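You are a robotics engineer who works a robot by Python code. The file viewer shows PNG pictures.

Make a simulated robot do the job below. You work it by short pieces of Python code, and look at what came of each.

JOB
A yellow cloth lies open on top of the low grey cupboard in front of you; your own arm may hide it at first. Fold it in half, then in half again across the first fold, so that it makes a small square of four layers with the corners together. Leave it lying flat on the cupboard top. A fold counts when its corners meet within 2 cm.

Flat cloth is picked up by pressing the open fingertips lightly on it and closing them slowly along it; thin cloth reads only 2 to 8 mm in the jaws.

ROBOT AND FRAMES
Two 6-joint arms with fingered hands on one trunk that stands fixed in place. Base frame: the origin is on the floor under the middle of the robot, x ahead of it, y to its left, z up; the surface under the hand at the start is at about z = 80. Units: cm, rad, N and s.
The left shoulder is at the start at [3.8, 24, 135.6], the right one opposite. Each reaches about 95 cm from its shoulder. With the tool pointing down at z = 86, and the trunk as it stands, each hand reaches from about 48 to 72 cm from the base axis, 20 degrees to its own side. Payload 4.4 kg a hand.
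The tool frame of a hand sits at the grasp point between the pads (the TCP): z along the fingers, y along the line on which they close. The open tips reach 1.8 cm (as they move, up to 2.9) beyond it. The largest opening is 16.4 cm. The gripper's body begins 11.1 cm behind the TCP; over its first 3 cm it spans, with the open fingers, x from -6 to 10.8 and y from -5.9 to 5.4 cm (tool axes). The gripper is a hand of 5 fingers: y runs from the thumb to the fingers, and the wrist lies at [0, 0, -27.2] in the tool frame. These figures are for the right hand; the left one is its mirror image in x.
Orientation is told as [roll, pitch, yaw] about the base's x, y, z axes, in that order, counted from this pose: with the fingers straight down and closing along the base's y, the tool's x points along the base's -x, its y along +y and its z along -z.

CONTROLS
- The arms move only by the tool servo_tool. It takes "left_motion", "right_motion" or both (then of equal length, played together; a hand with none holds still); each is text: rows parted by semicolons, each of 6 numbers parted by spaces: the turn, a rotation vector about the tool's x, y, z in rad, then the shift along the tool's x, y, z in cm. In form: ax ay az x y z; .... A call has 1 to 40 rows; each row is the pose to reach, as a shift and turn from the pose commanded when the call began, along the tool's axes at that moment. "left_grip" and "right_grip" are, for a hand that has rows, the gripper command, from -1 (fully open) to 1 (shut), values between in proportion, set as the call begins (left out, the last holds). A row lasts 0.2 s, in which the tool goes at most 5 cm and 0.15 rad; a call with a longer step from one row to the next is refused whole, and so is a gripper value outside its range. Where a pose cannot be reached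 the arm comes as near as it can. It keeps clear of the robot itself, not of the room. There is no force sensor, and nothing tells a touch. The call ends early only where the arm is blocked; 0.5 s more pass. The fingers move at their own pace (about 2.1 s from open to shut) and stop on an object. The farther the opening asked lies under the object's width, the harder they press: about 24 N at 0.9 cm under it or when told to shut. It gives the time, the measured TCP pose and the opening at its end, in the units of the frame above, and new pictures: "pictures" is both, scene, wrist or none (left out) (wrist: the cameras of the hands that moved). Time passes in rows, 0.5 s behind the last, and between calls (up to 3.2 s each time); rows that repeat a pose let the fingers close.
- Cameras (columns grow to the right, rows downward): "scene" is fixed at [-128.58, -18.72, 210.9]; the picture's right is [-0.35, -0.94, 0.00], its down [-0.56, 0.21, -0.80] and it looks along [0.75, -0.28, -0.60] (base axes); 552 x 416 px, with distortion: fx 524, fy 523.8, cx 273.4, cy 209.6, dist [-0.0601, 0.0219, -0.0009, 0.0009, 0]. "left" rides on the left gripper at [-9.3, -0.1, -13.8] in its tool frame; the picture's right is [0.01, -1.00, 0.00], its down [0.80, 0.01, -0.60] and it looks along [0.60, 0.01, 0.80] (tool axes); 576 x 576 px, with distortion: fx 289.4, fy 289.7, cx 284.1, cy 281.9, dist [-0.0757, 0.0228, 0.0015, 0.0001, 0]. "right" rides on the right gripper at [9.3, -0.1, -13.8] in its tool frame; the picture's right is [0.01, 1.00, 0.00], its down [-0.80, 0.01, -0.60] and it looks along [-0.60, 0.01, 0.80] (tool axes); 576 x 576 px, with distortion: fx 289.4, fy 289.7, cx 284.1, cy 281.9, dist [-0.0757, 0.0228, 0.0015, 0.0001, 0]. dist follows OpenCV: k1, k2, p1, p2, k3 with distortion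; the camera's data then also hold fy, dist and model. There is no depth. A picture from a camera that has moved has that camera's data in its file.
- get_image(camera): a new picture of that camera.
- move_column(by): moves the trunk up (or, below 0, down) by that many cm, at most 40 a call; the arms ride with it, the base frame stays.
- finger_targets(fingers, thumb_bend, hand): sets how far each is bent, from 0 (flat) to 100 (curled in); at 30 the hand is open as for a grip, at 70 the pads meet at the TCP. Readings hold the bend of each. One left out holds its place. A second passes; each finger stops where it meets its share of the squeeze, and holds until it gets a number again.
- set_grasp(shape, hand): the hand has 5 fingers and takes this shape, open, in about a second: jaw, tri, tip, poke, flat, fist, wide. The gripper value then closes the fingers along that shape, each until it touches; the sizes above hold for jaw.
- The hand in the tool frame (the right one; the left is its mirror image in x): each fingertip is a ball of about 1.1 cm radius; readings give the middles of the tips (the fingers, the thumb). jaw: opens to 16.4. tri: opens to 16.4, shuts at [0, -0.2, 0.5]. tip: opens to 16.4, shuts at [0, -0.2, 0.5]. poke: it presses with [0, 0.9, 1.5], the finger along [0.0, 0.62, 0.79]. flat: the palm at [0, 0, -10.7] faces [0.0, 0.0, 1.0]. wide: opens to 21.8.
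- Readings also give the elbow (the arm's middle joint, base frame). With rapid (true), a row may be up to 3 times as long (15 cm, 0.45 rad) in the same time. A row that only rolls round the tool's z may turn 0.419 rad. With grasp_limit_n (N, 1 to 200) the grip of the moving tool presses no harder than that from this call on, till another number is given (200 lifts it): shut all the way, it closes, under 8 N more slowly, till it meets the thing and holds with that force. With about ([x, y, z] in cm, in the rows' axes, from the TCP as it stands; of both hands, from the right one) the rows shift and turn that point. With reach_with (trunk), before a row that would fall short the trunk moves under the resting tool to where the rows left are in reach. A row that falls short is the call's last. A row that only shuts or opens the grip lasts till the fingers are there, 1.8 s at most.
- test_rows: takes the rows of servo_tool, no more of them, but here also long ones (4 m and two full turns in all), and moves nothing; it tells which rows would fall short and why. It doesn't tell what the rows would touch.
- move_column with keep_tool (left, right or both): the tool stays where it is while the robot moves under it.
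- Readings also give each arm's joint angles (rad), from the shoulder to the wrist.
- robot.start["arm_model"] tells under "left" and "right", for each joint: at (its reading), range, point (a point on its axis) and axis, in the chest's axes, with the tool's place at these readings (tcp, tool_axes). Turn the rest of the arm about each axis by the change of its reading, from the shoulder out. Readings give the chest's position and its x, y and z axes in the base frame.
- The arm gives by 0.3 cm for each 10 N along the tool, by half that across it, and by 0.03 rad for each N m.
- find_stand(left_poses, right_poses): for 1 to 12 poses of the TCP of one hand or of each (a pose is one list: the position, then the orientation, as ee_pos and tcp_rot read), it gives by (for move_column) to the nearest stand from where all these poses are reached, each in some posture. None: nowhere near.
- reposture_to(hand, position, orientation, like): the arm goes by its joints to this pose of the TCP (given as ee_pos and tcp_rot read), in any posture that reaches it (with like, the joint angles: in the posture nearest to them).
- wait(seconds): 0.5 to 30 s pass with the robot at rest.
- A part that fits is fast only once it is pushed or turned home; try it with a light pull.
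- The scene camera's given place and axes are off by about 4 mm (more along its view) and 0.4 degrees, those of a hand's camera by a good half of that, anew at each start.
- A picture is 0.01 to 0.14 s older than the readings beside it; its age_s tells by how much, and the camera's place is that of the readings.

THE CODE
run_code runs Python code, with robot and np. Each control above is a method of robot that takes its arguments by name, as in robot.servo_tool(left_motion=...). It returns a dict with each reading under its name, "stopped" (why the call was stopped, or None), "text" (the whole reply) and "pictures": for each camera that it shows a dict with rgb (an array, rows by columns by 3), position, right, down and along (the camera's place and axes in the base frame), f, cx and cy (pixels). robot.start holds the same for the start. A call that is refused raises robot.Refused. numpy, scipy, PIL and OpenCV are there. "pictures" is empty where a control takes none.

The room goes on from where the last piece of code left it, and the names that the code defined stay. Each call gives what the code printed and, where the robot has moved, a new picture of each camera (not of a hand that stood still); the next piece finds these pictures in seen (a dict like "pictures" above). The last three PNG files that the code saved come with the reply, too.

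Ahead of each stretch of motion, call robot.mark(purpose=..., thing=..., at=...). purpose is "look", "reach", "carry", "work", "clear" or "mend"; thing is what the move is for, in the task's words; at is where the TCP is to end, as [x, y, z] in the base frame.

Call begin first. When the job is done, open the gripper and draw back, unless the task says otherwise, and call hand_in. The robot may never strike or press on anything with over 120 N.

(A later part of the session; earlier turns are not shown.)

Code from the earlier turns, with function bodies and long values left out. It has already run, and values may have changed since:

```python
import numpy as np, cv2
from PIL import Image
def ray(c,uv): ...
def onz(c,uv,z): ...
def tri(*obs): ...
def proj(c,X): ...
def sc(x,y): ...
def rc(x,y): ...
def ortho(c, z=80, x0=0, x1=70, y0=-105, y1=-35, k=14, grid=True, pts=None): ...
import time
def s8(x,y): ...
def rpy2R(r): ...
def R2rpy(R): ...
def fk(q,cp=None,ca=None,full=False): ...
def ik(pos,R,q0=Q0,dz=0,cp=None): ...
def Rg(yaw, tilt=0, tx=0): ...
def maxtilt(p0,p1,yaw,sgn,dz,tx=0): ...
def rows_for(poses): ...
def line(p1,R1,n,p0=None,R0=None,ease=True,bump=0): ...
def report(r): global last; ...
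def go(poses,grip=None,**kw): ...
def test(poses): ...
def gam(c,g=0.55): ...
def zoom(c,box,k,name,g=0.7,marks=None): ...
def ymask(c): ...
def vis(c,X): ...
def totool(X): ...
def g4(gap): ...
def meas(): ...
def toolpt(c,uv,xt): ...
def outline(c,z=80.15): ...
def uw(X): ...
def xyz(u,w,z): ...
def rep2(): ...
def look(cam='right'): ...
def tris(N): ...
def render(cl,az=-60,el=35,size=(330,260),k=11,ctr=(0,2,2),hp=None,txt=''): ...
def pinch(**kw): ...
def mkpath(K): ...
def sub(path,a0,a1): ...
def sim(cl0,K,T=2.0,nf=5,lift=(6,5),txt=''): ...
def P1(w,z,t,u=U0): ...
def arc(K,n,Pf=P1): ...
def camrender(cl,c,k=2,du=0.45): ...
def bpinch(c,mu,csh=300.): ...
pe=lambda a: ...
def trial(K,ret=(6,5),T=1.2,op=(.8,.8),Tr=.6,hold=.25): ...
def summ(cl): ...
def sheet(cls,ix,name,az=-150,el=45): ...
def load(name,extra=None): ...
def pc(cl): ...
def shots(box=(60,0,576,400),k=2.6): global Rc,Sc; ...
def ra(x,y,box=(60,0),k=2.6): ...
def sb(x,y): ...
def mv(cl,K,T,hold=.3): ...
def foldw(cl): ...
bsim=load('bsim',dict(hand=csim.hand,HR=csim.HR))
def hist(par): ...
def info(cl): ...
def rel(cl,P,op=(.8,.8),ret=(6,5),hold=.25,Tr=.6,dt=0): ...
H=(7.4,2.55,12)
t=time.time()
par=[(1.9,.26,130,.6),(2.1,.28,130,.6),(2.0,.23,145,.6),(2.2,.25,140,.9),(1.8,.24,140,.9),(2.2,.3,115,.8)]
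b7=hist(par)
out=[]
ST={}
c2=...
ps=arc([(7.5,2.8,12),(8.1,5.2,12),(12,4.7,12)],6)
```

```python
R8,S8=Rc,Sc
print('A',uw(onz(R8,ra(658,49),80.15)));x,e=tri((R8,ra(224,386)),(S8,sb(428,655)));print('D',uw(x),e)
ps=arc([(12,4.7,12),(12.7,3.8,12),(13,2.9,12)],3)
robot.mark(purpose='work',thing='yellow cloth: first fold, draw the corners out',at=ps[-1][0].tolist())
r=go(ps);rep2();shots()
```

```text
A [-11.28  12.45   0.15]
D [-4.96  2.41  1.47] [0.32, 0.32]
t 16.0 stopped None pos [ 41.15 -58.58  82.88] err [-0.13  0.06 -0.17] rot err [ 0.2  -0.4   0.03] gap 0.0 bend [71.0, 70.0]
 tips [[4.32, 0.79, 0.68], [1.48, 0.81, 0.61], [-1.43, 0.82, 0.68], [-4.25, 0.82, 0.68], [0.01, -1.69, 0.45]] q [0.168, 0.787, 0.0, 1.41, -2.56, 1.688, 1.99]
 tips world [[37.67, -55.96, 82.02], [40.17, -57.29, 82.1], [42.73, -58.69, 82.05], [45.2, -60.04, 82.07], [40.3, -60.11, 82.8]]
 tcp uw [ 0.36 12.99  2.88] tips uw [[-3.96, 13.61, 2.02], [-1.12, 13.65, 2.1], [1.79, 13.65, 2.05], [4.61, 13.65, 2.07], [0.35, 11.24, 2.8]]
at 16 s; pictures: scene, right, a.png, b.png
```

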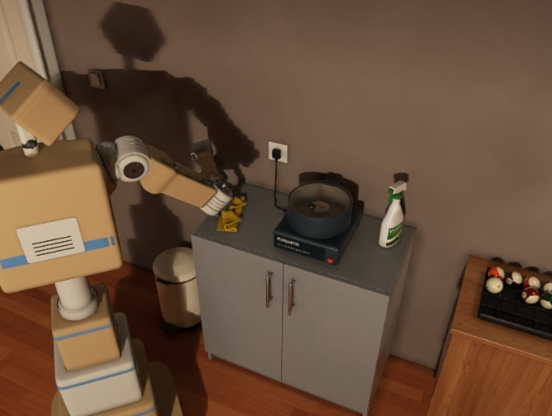

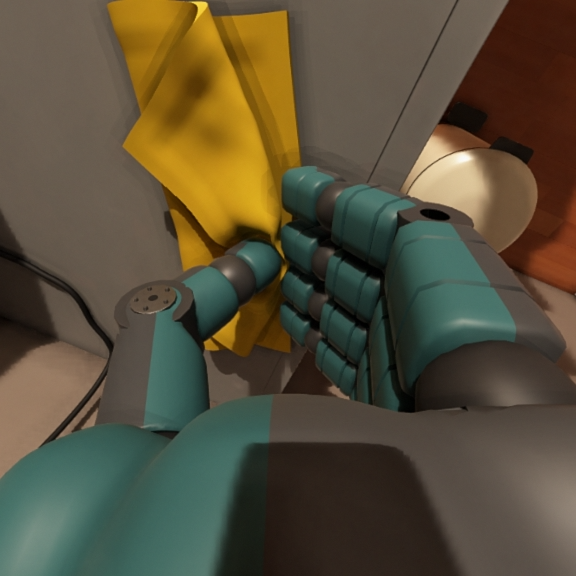

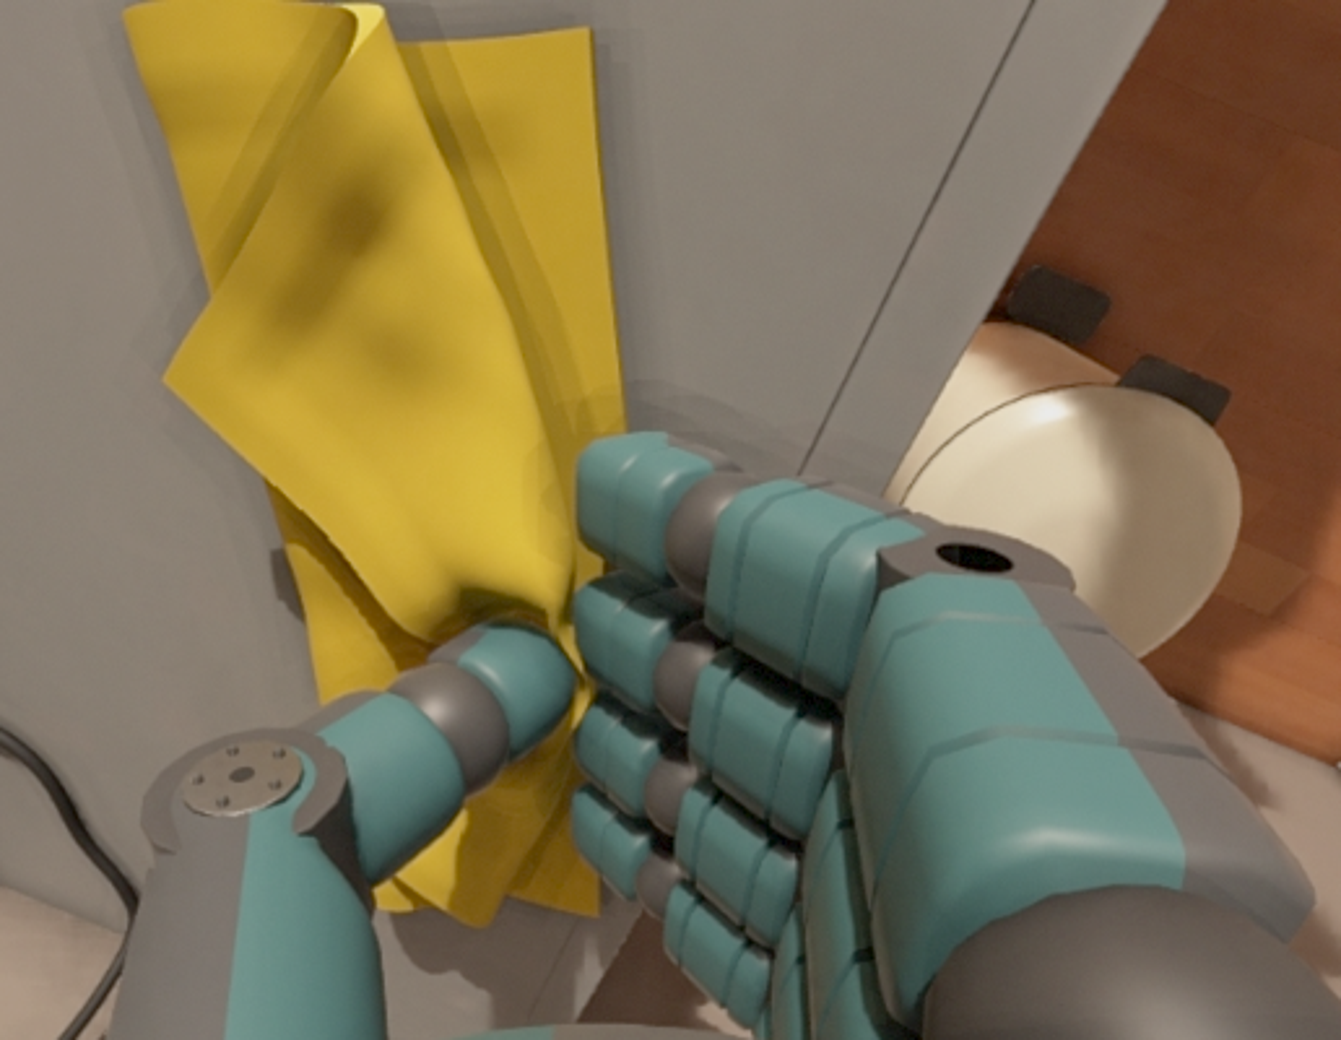

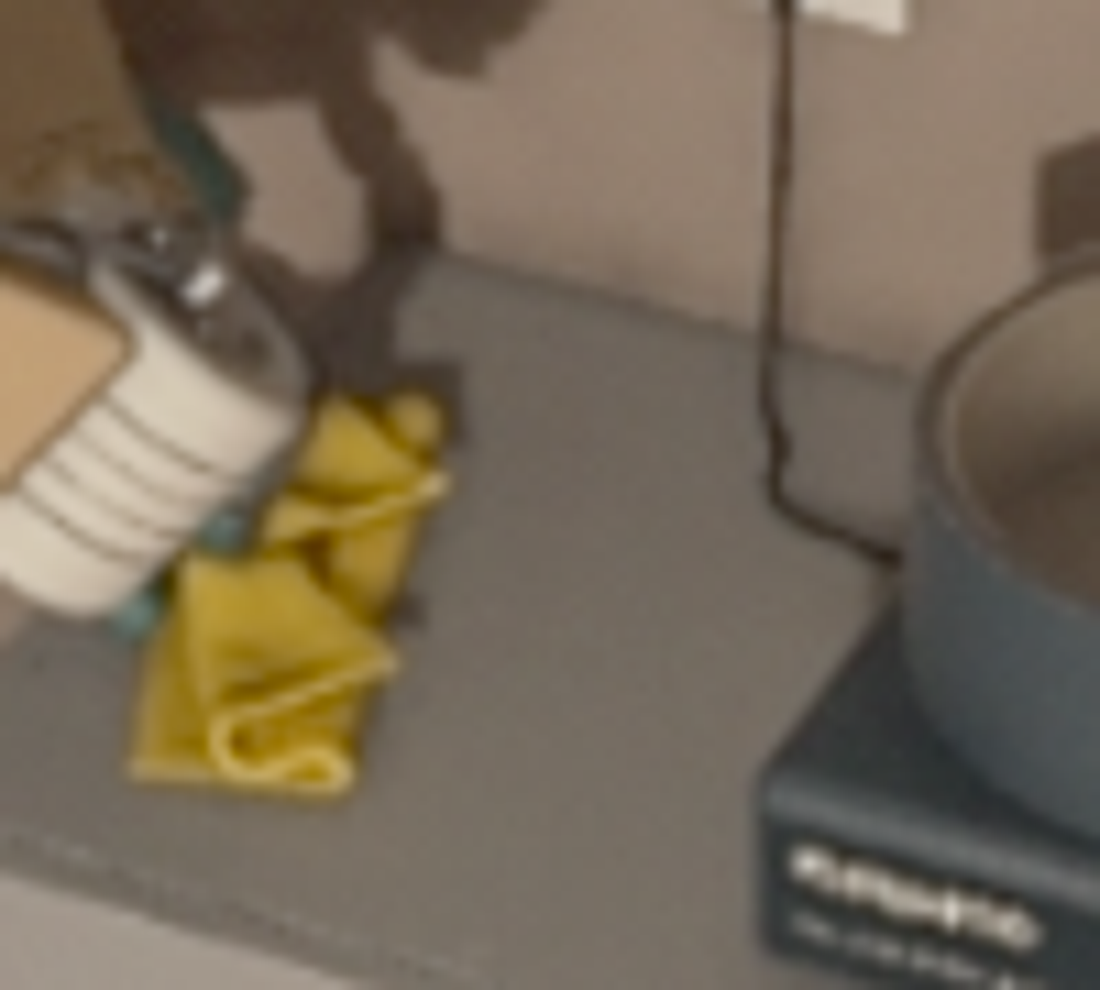

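```python
R9,S9=Rc,Sc
print('A',uw(onz(R9,ra(591,27),80.15)),'B',uw(onz(R9,ra(598,916),80.15)))
x,e=tri((R9,ra(163,380)),(S9,sb(400,660)));print('D',uw(x),e)
x,e=tri((R9,ra(127,10)),(S9,sb(352,772)));print('fold near',uw(x),e, uw(onz(R9,ra(127,10),81)),'mid',uw(onz(R9,ra(310,660),81)))
x,e=tri((R9,ra(383,10)),(S9,sb(213,735)));print('loop2',uw(x),e)
print('C',uw(onz(S9,sb(452,480),82)),uw(onz(S9,sb(452,480),81.5)))
t=time.time()
def fmt(b): return ' '.join('[A%.1f D(%.1f,%.1f,%.1f) C(%.1f,%.1f)]'%(c[0,1],*c[3],*c[2,:2]) for c in b.corners())
def hist2(par):
    par=np.array(par);b=bpinch(*par[:,:3].T);b.mcc=par[:,3].astype(np.float32)
    b=mv(b,[(-7.6,1.9,0),(-6.9,5,4),(-4,7.4,12)],1.0,.1)
    b=mv(b,[(-4,7.4,12),(-1,4.7,12),(3.7,2.7,12)],1.2,.2);print('2',fmt(b))
    b=mv(b,[(3.7,2.7,12),(4.4,4.9,12),(8.3,4.35,12)],1.0,.2);print('4',fmt(b))
    b=mv(b,[(8.3,4.35,12),(9,3.5,12),(9.25,2.73,12)],.6,.2);print('5',fmt(b))
    return b
par=[(1.8,.3,130,1.),(2.0,.3,110,1.),(2.0,.3,130,1.6),(1.8,.3,150,1.6),(2.2,.3,110,1.6),(1.9,.3,110,.6)]
b9=hist2(par);print('real 2 D(-4,-6.3) 4 D(-5,-1.3,1.3)');print(time.time()-t)
def shifted(cl,b,dw):
    o=cl.one(b);o.x=o.x+[0,dw,0];return o
ims=[camrender(shifted(b9,b,3.75),R9,du=0)[:750,180:680] for b in range(b9.B)]
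Image.fromarray(np.vstack([np.hstack(ims[:3]),np.hstack(ims[3:])])).save('c.png')
```

```text
A [-11.31  12.3    0.15] B [11.03 12.98  0.15]
D [-5.51  3.23  1.71] [0.17, 0.17]
fold near [-11.47   3.96   1.09] [0.3, 0.3] [-11.62   4.21   1.  ] mid [1.6  4.97 1.  ]
loop2 [-11.18   9.12   2.  ] [0.33, 0.33]
C [5.57 3.27 2.  ] [6.25 3.42 1.5 ]
2 [A8.5 D(-2.1,-6.6,0.0) C(3.2,-6.3)] [A8.4 D(-2.3,-6.9,0.0) C(2.7,-6.7)] [A8.4 D(-2.3,-6.7,0.0) C(3.3,-6.4)] [A8.5 D(-2.5,-6.3,0.0) C(3.4,-6.1)] [A8.4 D(-2.3,-7.0,0.0) C(2.6,-6.8)] [A8.4 D(-2.1,-6.9,0.0) C(2.8,-6.6)]
4 [A8.7 D(-2.5,-1.2,0.0) C(5.2,-0.5)] [A8.7 D(-3.6,-1.1,0.0) C(4.0,-1.0)] [A8.6 D(-2.9,-1.2,0.0) C(5.1,-0.5)] [A8.7 D(-3.3,-1.1,0.0) C(5.7,-0.4)] [A8.8 D(-3.8,-1.1,0.0) C(4.3,-0.9)] [A8.6 D(-4.5,-0.8,0.0) C(5.3,-0.4)]
5 [A8.7 D(-3.6,-0.6,0.0) C(5.8,-0.1)] [A8.7 D(-4.8,-0.4,0.2) C(4.9,-0.3)] [A8.6 D(-4.1,-0.4,0.0) C(5.8,-0.1)] [A8.7 D(-4.2,-0.4,0.0) C(6.2,0.2)] [A8.8 D(-5.3,-0.2,0.3) C(5.4,-0.2)] [A8.6 D(-5.9,-0.1,0.8) C(6.9,0.5)]
real 2 D(-4,-6.3) 4 D(-5,-1.3,1.3)
30.826846837997437
at 16 s; pictures: c.png
```

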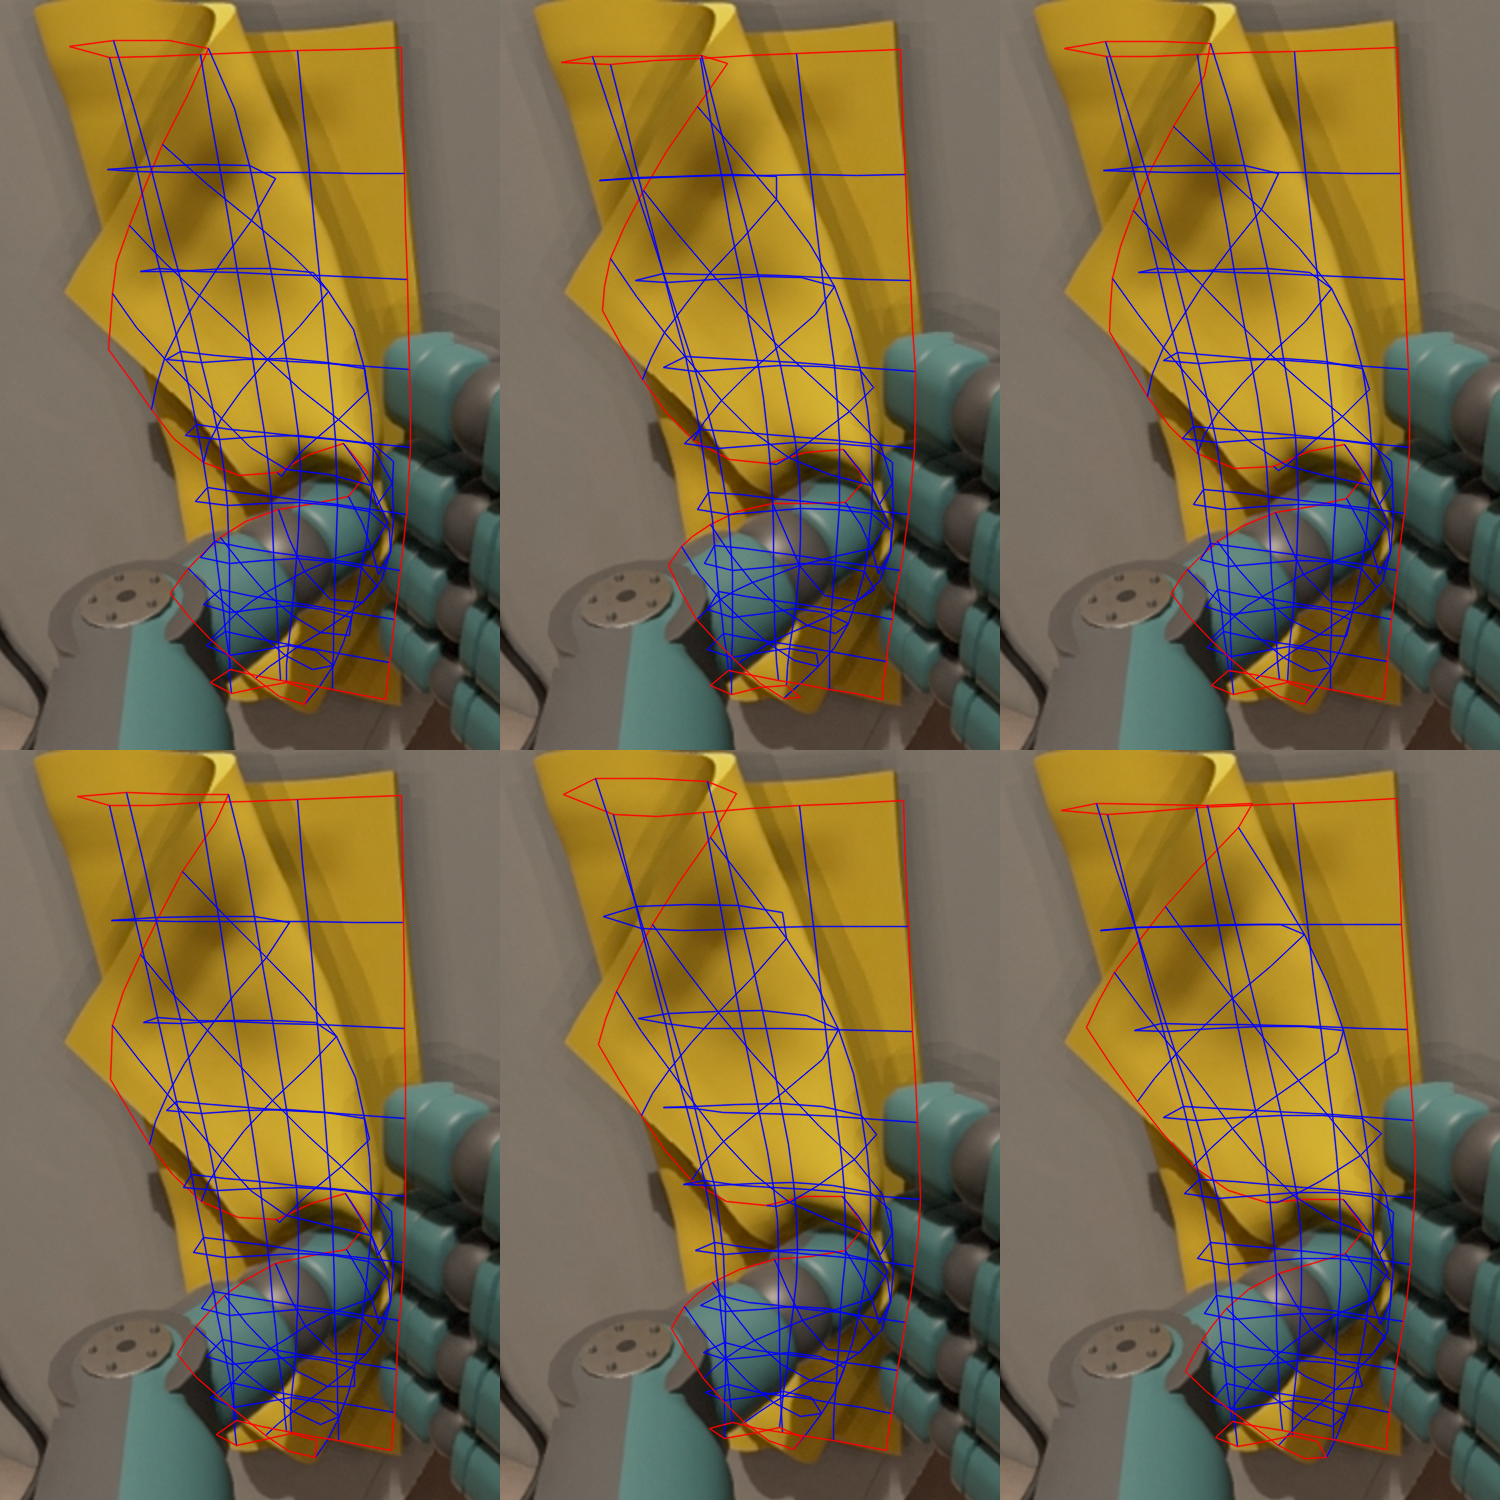

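```python
t=time.time()
par=[(2.2,.3,110,1.6),(2.2,.3,90,1.),(2.4,.3,90,1.),(2.4,.3,80,1.6),(2.0,.3,100,.7),(2.6,.35,70,1.)]
b9=hist2(par);print('real 2 D(-4,-6.3) 4 D(-5,-1.3,1.3) 5 D(-5.5,-.5,1.5)')
H=(9.25,2.73,12);out=[b9]
for nm,K,T in (('back',[H,(3.6,2.73,12)],1.0),('fwd back',[H,(11.5,2.9,12),(3.6,2.73,12)],1.8)):
    c2=mv(b9,K,T);print(nm,info(c2));out.append(c2)
    c3=rel(c2,K[-1]);print(' rel',info(c3));out.append(c3)
c3=rel(b9,H);print('rel now',info(c3));out.append(c3)
sheet(out,range(6),'a.png');print(time.time()-t)
```

```text
2 [A8.4 D(-2.3,-7.0,0.0) C(2.6,-6.8)] [A8.5 D(-2.6,-7.1,0.0) C(1.6,-7.3)] [A8.6 D(-3.1,-7.1,0.0) C(1.6,-7.2)] [A8.5 D(-2.8,-7.1,0.0) C(1.3,-7.3)] [A8.4 D(-2.5,-7.0,0.0) C(2.2,-7.0)] [A8.4 D(-1.3,-7.2,0.0) C(2.7,-7.2)]
4 [A8.8 D(-3.8,-1.1,0.0) C(4.3,-0.9)] [A8.8 D(-6.5,-0.3,0.0) C(5.3,-0.7)] [A9.1 D(-7.6,0.8,0.0) C(-1.9,-1.5)] [A9.0 D(-6.7,-0.1,0.0) C(-2.0,-1.7)] [A8.8 D(-4.4,-1.0,0.0) C(5.6,-0.4)] [A8.1 D(1.4,-1.9,0.0) C(6.9,-0.1)]
5 [A8.8 D(-5.3,-0.2,0.3) C(5.4,-0.2)] [A8.8 D(-7.3,0.6,0.0) C(10.7,6.2)] [A9.1 D(-8.2,1.3,0.3) C(-1.7,-1.2)] [A9.0 D(-7.6,0.6,0.0) C(-1.7,-1.5)] [A8.8 D(-5.6,-0.3,-0.0) C(10.1,4.7)] [A8.1 D(1.1,-1.7,0.0) C(7.2,0.2)]
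real 2 D(-4,-6.3) 4 D(-5,-1.3,1.3) 5 D(-5.5,-.5,1.5)
back [A8.5 f-9.1 D(-9,-11.5) C(8,-11.0)] [A8.4 f-8.9 D(-9,-10.8) C(10,-9.2)] [A9.0 f-8.1 D(-9,-11.6) C(-0,-15.7)] [A8.9 f-7.7 D(-9,-11.8) C(-1,-15.5)] [A8.7 f-8.7 D(-9,-11.9) C(10,-9.9)] [A8.2 f-7.0 D(-0,-15.4) C(10,-10.3)]
 rel [A8.5 f-8.9 D(-12,-6.7) C(9,-9.3)] [A8.4 f-8.8 D(-9,-10.8) C(12,-8.2)] [A8.9 f-8.2 D(-10,-9.6) C(2,-14.5)] [A8.9 f-7.8 D(-10,-9.8) C(1,-16.4)] [A8.7 f-8.6 D(-9,-9.5) C(11,-4.0)] [A8.5 f-12.0 D(-6,-20.8) C(16,-17.4)]
fwd back [A4.1 f-7.2 D(-10,-5.0) C(10,-3.8)] [A8.7 f-8.1 D(-9,-11.3) C(10,-7.6)] [A10.1 f-8.0 D(-9,-12.5) C(1,-16.5)] [A9.9 f-7.7 D(-9,-12.3) C(0,-16.2)] [A8.8 f-8.8 D(-11,-6.1) C(10,-4.8)] [A8.5 f-6.4 D(-0,-15.5) C(9,-11.4)]
 rel [A4.1 f-6.9 D(-11,6.3) C(11,5.9)] [A8.7 f-8.0 D(-10,-10.7) C(12,-7.1)] [A10.1 f-8.2 D(-18,-8.8) C(2,-17.8)] [A9.8 f-7.8 D(-18,-10.5) C(2,-17.4)] [A8.8 f-8.8 D(-11,-7.4) C(11,-5.5)] [A8.7 f-11.4 D(-5,-20.5) C(16,-16.3)]
rel now [A8.9 f-7.0 D(-11,6.4) C(11,5.5)] [A9.9 f-8.1 D(-11,5.0) C(11,2.4)] [A9.3 f-6.9 D(-12,4.6) C(9,2.8)] [A9.0 f-6.5 D(-8,-6.4) C(-2,-11.0)] [A9.0 f-7.4 D(-11,6.5) C(11,4.4)] [A8.1 f-5.6 D(-0,-10.4) C(8,-5.5)]
82.70680403709412
at 16 s; pictures: a.png
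```

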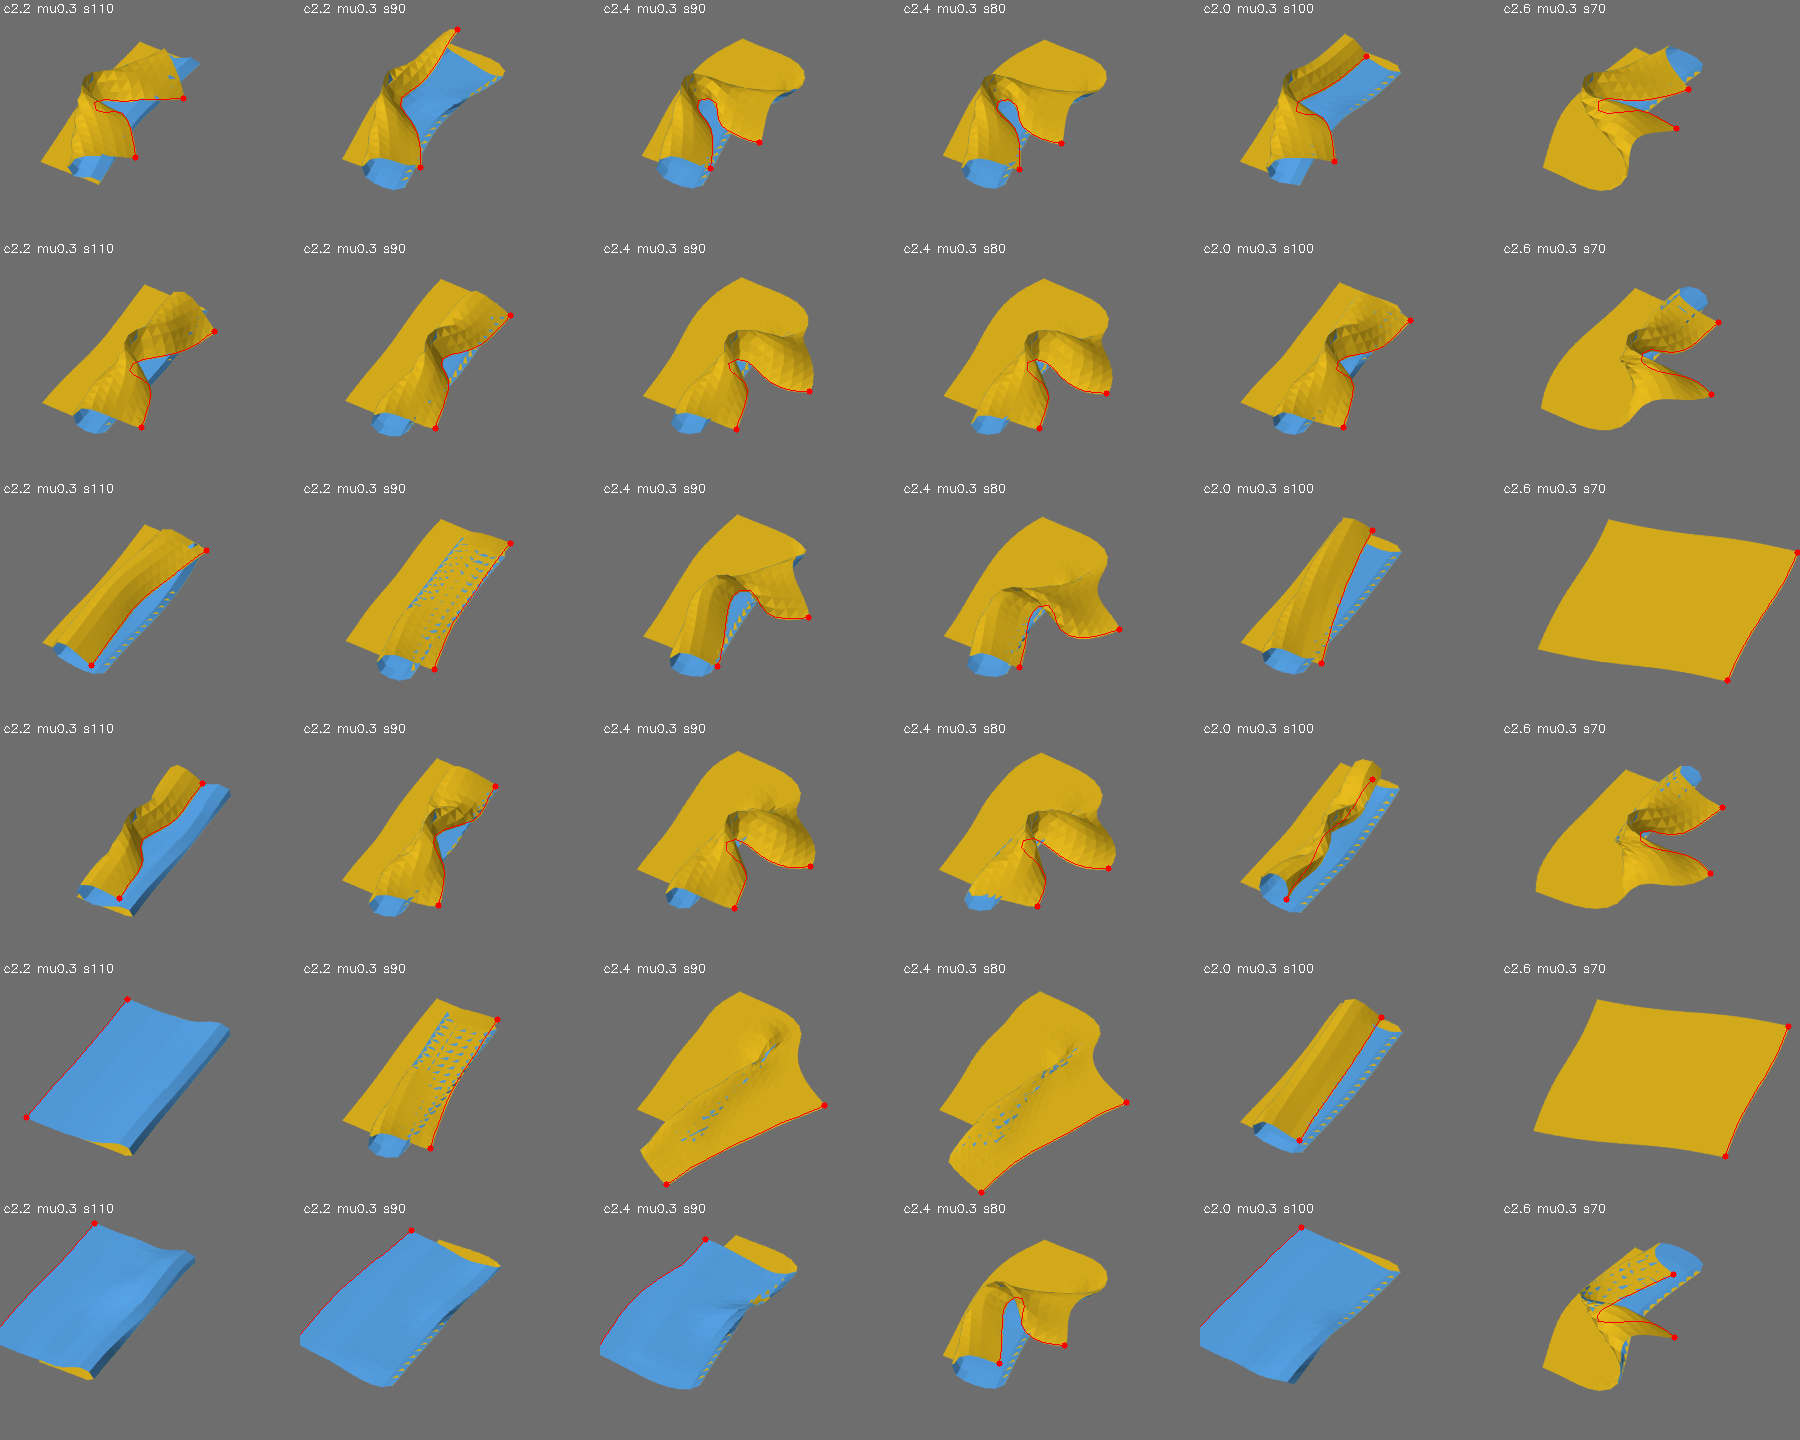

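```python
t=time.time()
par=[(2.2,.3,110,1.6),(2.2,.3,130,1.6),(2.0,.3,115,1.1),(2.3,.3,120,1.1),(1.9,.3,130,1.6),(2.1,.35,110,1.6)]
b9=hist2(par);print('real 2 D(-4,-6.3) 4 D(-5,-1.3,1.3) 5 D(-5.5,-.5,1.5)')
def thumbopen(cl,P,gt=6,T=1.2):
    cl=cl.take(range(cl.B));B=cl.B;p=np.array([0,P[0],P[1]]);cl.ai=None
    bsim.run(cl,[lambda a:(p,P[2],0,gt*a)]*B,T);bsim.run(cl,[lambda a:(p,P[2],0,gt)]*B,.4);return cl
H=(9.25,2.73,12);out=[b9];ST={}
c3=thumbopen(b9,H);print('now',info(c3));out.append(c3);ST['now']=c3
for nm,K,T in (('ratchet',[H,(6.5,2.73,12),(9.5,2.73,12)],1.2),('fwd',[H,(11,3.2,12),(11.3,2.6,12)],.8)):
    c2=mv(b9,K,T);print(nm,info(c2));out.append(c2)
    c3=thumbopen(c2,K[-1]);print(' open',info(c3));out.append(c3);ST[nm]=c3
sheet(out,range(6),'a.png');print(time.time()-t)
```

```text
2 [A8.4 D(-2.3,-7.0,0.0) C(2.6,-6.8)] [A8.5 D(-2.8,-6.7,0.0) C(3.6,-6.3)] [A8.4 D(-2.5,-6.9,0.0) C(2.9,-6.6)] [A8.5 D(-2.9,-6.8,0.0) C(3.2,-6.4)] [A8.4 D(-2.3,-6.7,0.0) C(3.2,-6.3)] [A8.4 D(-2.3,-7.0,0.0) C(2.8,-6.8)]
4 [A8.8 D(-3.8,-1.1,0.0) C(4.3,-0.9)] [A8.6 D(-4.0,-0.9,0.0) C(5.8,-0.3)] [A8.7 D(-2.7,-1.3,0.0) C(4.7,-0.7)] [A8.7 D(-5.0,-0.8,0.0) C(7.6,0.4)] [A8.7 D(-2.8,-1.2,0.0) C(5.1,-0.6)] [A8.6 D(-3.2,-1.2,0.0) C(4.2,-1.0)]
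5 [A8.8 D(-5.3,-0.2,0.3) C(5.4,-0.2)] [A8.6 D(-5.8,-0.0,0.9) C(7.0,0.6)] [A8.7 D(-4.0,-0.6,0.0) C(5.6,-0.2)] [A8.7 D(-7.4,1.0,1.5) C(10.8,6.1)] [A8.7 D(-3.8,-0.6,0.0) C(5.7,-0.1)] [A8.6 D(-4.5,-0.4,0.2) C(4.9,-0.4)]
real 2 D(-4,-6.3) 4 D(-5,-1.3,1.3) 5 D(-5.5,-.5,1.5)
now [A8.8 f-7.0 D(-9,-7.8) C(9,-6.7)] [A8.6 f-6.8 D(-9,-6.3) C(12,-0.3)] [A8.7 f-7.0 D(-7,-8.9) C(9,-7.6)] [A8.7 f-8.0 D(-9,4.7) C(10,4.9)] [A8.7 f-7.0 D(-6,-9.2) C(7,-8.5)] [A8.6 f-6.7 D(-7,-8.8) C(7,-8.6)]
ratchet [A8.8 f-7.1 D(-8,-7.5) C(10,-3.2)] [A8.7 f-7.5 D(-10,-3.0) C(10,-3.4)] [A8.8 f-7.2 D(-8,-7.6) C(11,-2.5)] [A8.7 f-7.3 D(-10,-4.3) C(11,-2.4)] [A8.8 f-6.9 D(-6,-8.6) C(7,-8.0)] [A8.6 f-7.0 D(-7,-7.6) C(7,-7.6)]
 open [A8.8 f-8.0 D(-9,5.0) C(10,5.0)] [A8.5 f-7.9 D(-9,5.4) C(9,5.2)] [A8.8 f-7.4 D(-9,-5.1) C(12,-0.5)] [A8.7 f-8.0 D(-9,5.1) C(10,4.9)] [A8.8 f-7.2 D(-8,-7.9) C(12,0.2)] [A8.6 f-7.2 D(-11,-1.0) C(10,-3.6)]
fwd [A8.8 f-5.9 D(-9,-4.8) C(10,-1.6)] [A8.8 f-6.1 D(-10,-1.6) C(11,-1.0)] [A8.7 f-5.9 D(-5,-7.3) C(10,-2.1)] [A8.9 f-6.0 D(-10,-3.1) C(11,-0.0)] [A8.9 f-6.2 D(-5,-7.5) C(7,-6.4)] [A8.6 f-5.7 D(-6,-6.9) C(7,-6.4)]
 open [A8.9 f-7.0 D(-9,6.3) C(10,6.2)] [A8.7 f-7.1 D(-10,6.8) C(10,6.8)] [A8.9 f-7.0 D(-7,6.7) C(10,6.4)] [A8.9 f-7.3 D(-9,6.4) C(10,5.9)] [A9.0 f-6.8 D(-8,-4.8) C(12,3.1)] [A8.7 f-7.0 D(-9,6.6) C(11,6.2)]
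80.28181838989258
at 16 s; pictures: a.png
```

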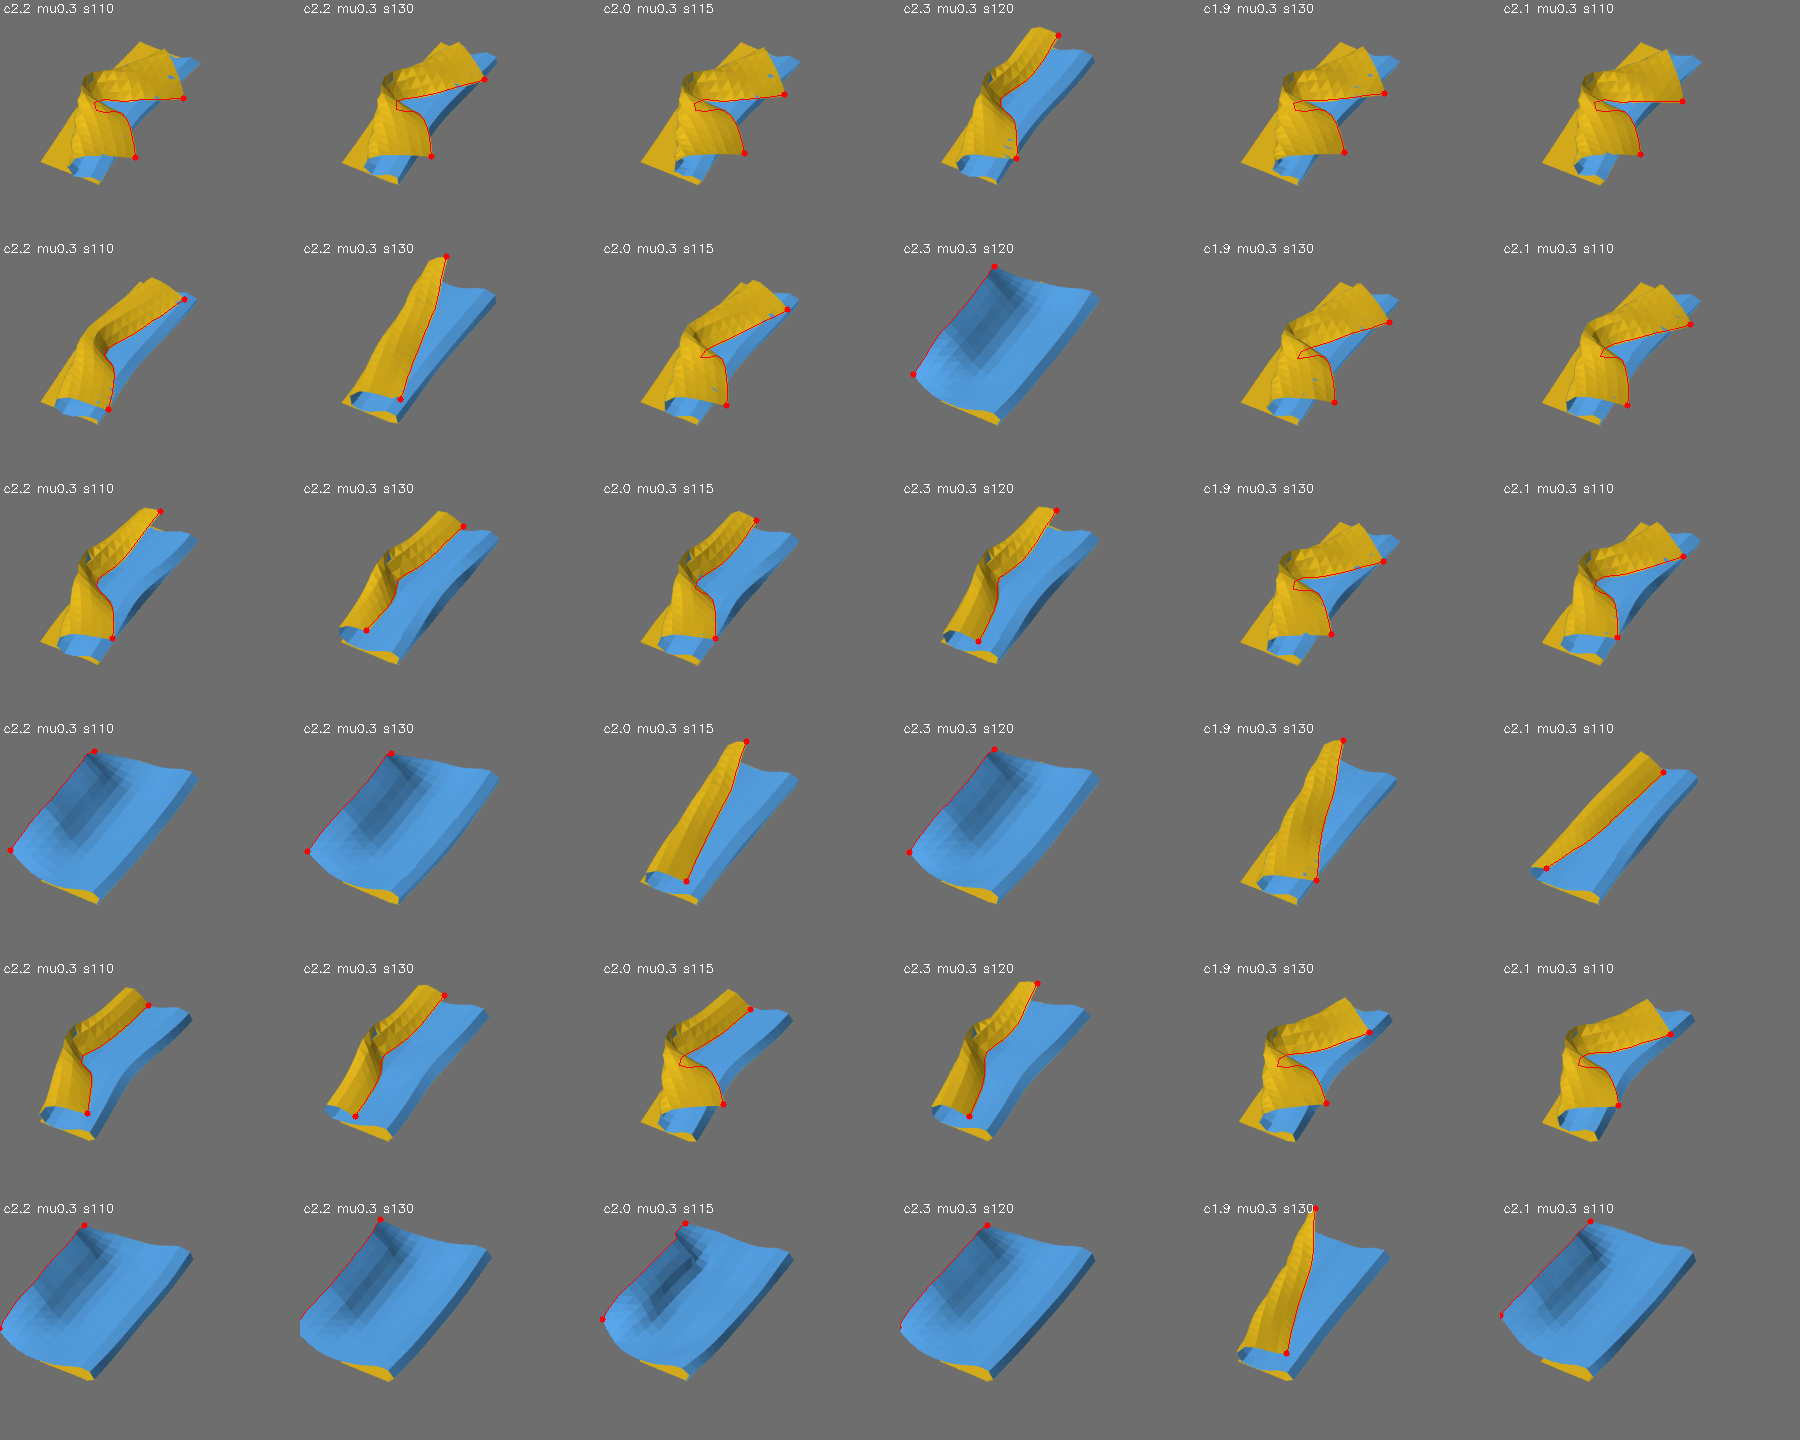

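```python
ps=arc([(13,2.9,12),(14.7,3.4,12),(15.2,2.8,12)],4)
test(ps)
robot.mark(purpose='work',thing='yellow cloth: first fold, draw the corners out',at=ps[-1][0].tolist())
r=go(ps);rep2();shots()
```

```text
every row is in reach
right fingertips at the last pose, as now bent (base frame): [[38.8, -54.2, 81.8], [41.4, -55.6, 81.8], [43.8, -56.9, 81.8], [46.4, -58.3, 81.9], [41.5, -58.3, 82.6]]
t 17.1 stopped None pos [ 42.18 -56.82  82.78] err [-0.16 -0.11 -0.17] rot err [ 0.2  -0.4   0.03] gap 0.0 bend [71.0, 70.0]
 tips [[4.32, 0.79, 0.68], [1.48, 0.81, 0.61], [-1.43, 0.82, 0.68], [-4.25, 0.82, 0.68], [0.01, -1.69, 0.45]] q [0.194, 0.745, 0.0, 1.415, -2.602, 1.717, 2.0]
 tips world [[38.7, -54.2, 81.92], [41.2, -55.53, 82.0], [43.76, -56.93, 81.95], [46.23, -58.28, 81.97], [41.33, -58.35, 82.7]]
 tcp uw [ 0.42 15.03  2.78] tips uw [[-3.9, 15.65, 1.92], [-1.06, 15.69, 2.0], [1.85, 15.68, 1.95], [4.67, 15.69, 1.97], [0.41, 13.28, 2.7]]
at 17 s; pictures: scene, right, a.png, b.png
```

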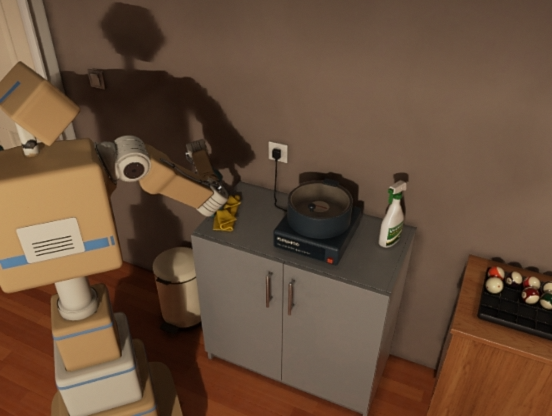

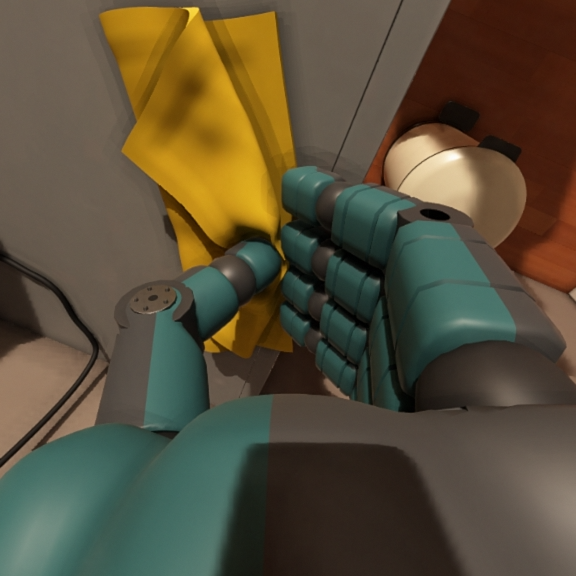

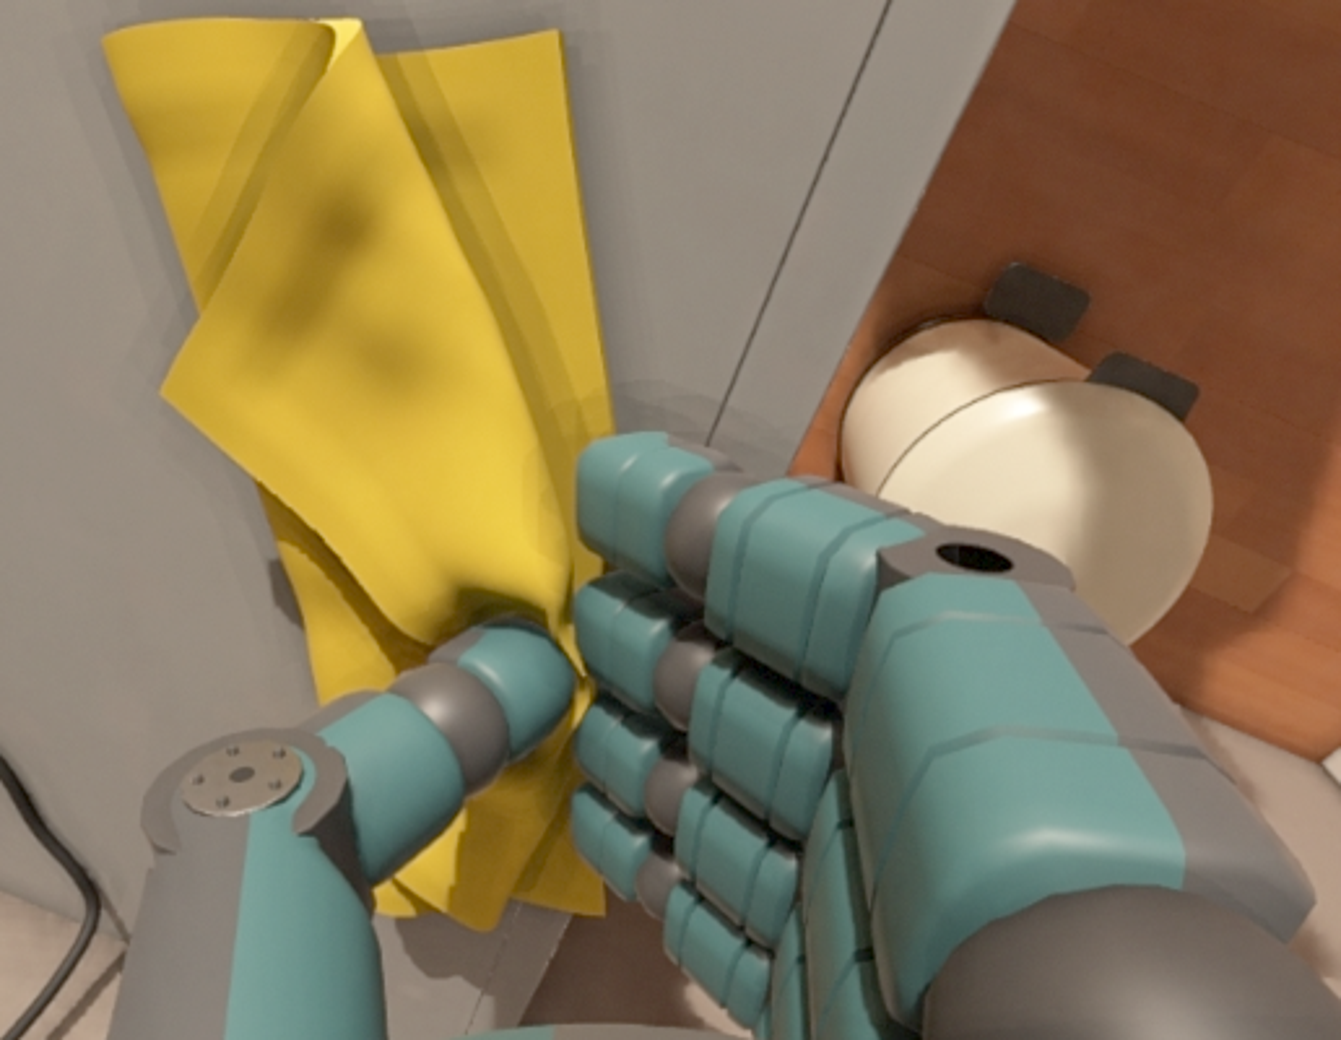

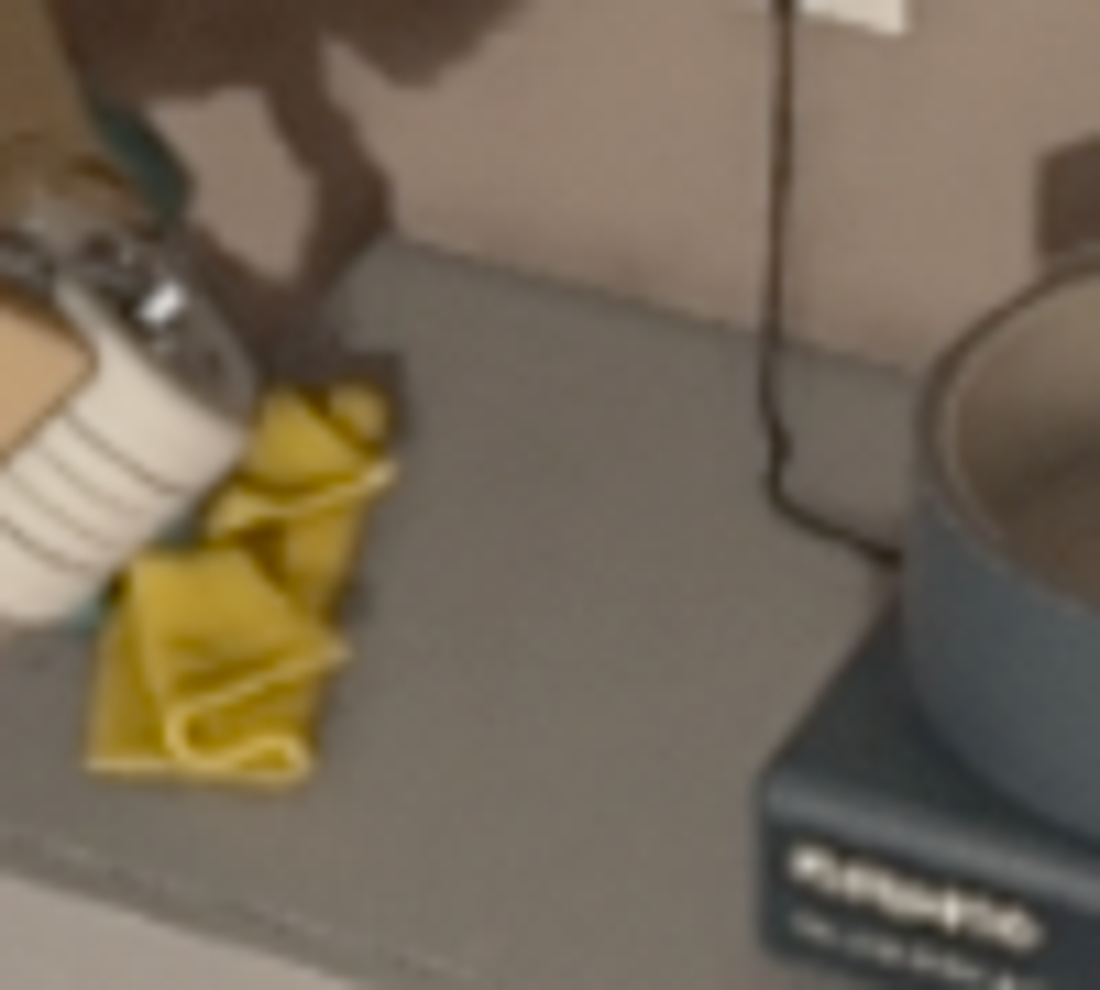

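```python
def cornersR(c,**pts):
    for n,(p,z) in pts.items(): print(n,uw(onz(c,ra(*p),80+z)),end=' ')
    print()
cornersR(Rc,A=((559,30),.15),B=((605,916),.15),D=((161,393),1.7),f=((104,40),1.))
ps=arc([(15.2,2.8,12),(13,2.75,12),(10.5,2.7,12)],5)
robot.mark(purpose='mend',thing='yellow cloth: slide it back from the cupboard edge',at=ps[-1][0].tolist())
r=go(ps);rep2();shots()
```

```text
A [-11.16  13.81   0.15] B [10.96 15.31  0.15] D [-5.26  5.36  1.7 ] f [-11.13   5.67   1.  ] 
t 19.1 stopped None pos [ 40.   -60.84  82.58] err [-0.08 -0.01 -0.27] rot err [ 0.2  -0.27 -0.17] gap 0.0 bend [71.0, 70.0]
 tips [[4.32, 0.79, 0.68], [1.48, 0.81, 0.61], [-1.43, 0.82, 0.68], [-4.25, 0.82, 0.68], [0.01, -1.69, 0.45]] q [0.143, 0.829, 0.0, 1.382, -2.52, 1.646, 1.963]
 tips world [[36.51, -58.23, 81.73], [39.02, -59.55, 81.81], [41.57, -60.95, 81.75], [44.05, -62.29, 81.76], [39.16, -62.37, 82.5]]
 tcp uw [ 0.43 10.45  2.58] tips uw [[-3.89, 11.06, 1.73], [-1.05, 11.11, 1.81], [1.86, 11.12, 1.75], [4.68, 11.13, 1.76], [0.43, 8.71, 2.5]]
at 19 s; pictures: scene, right, a.png, b.png
```

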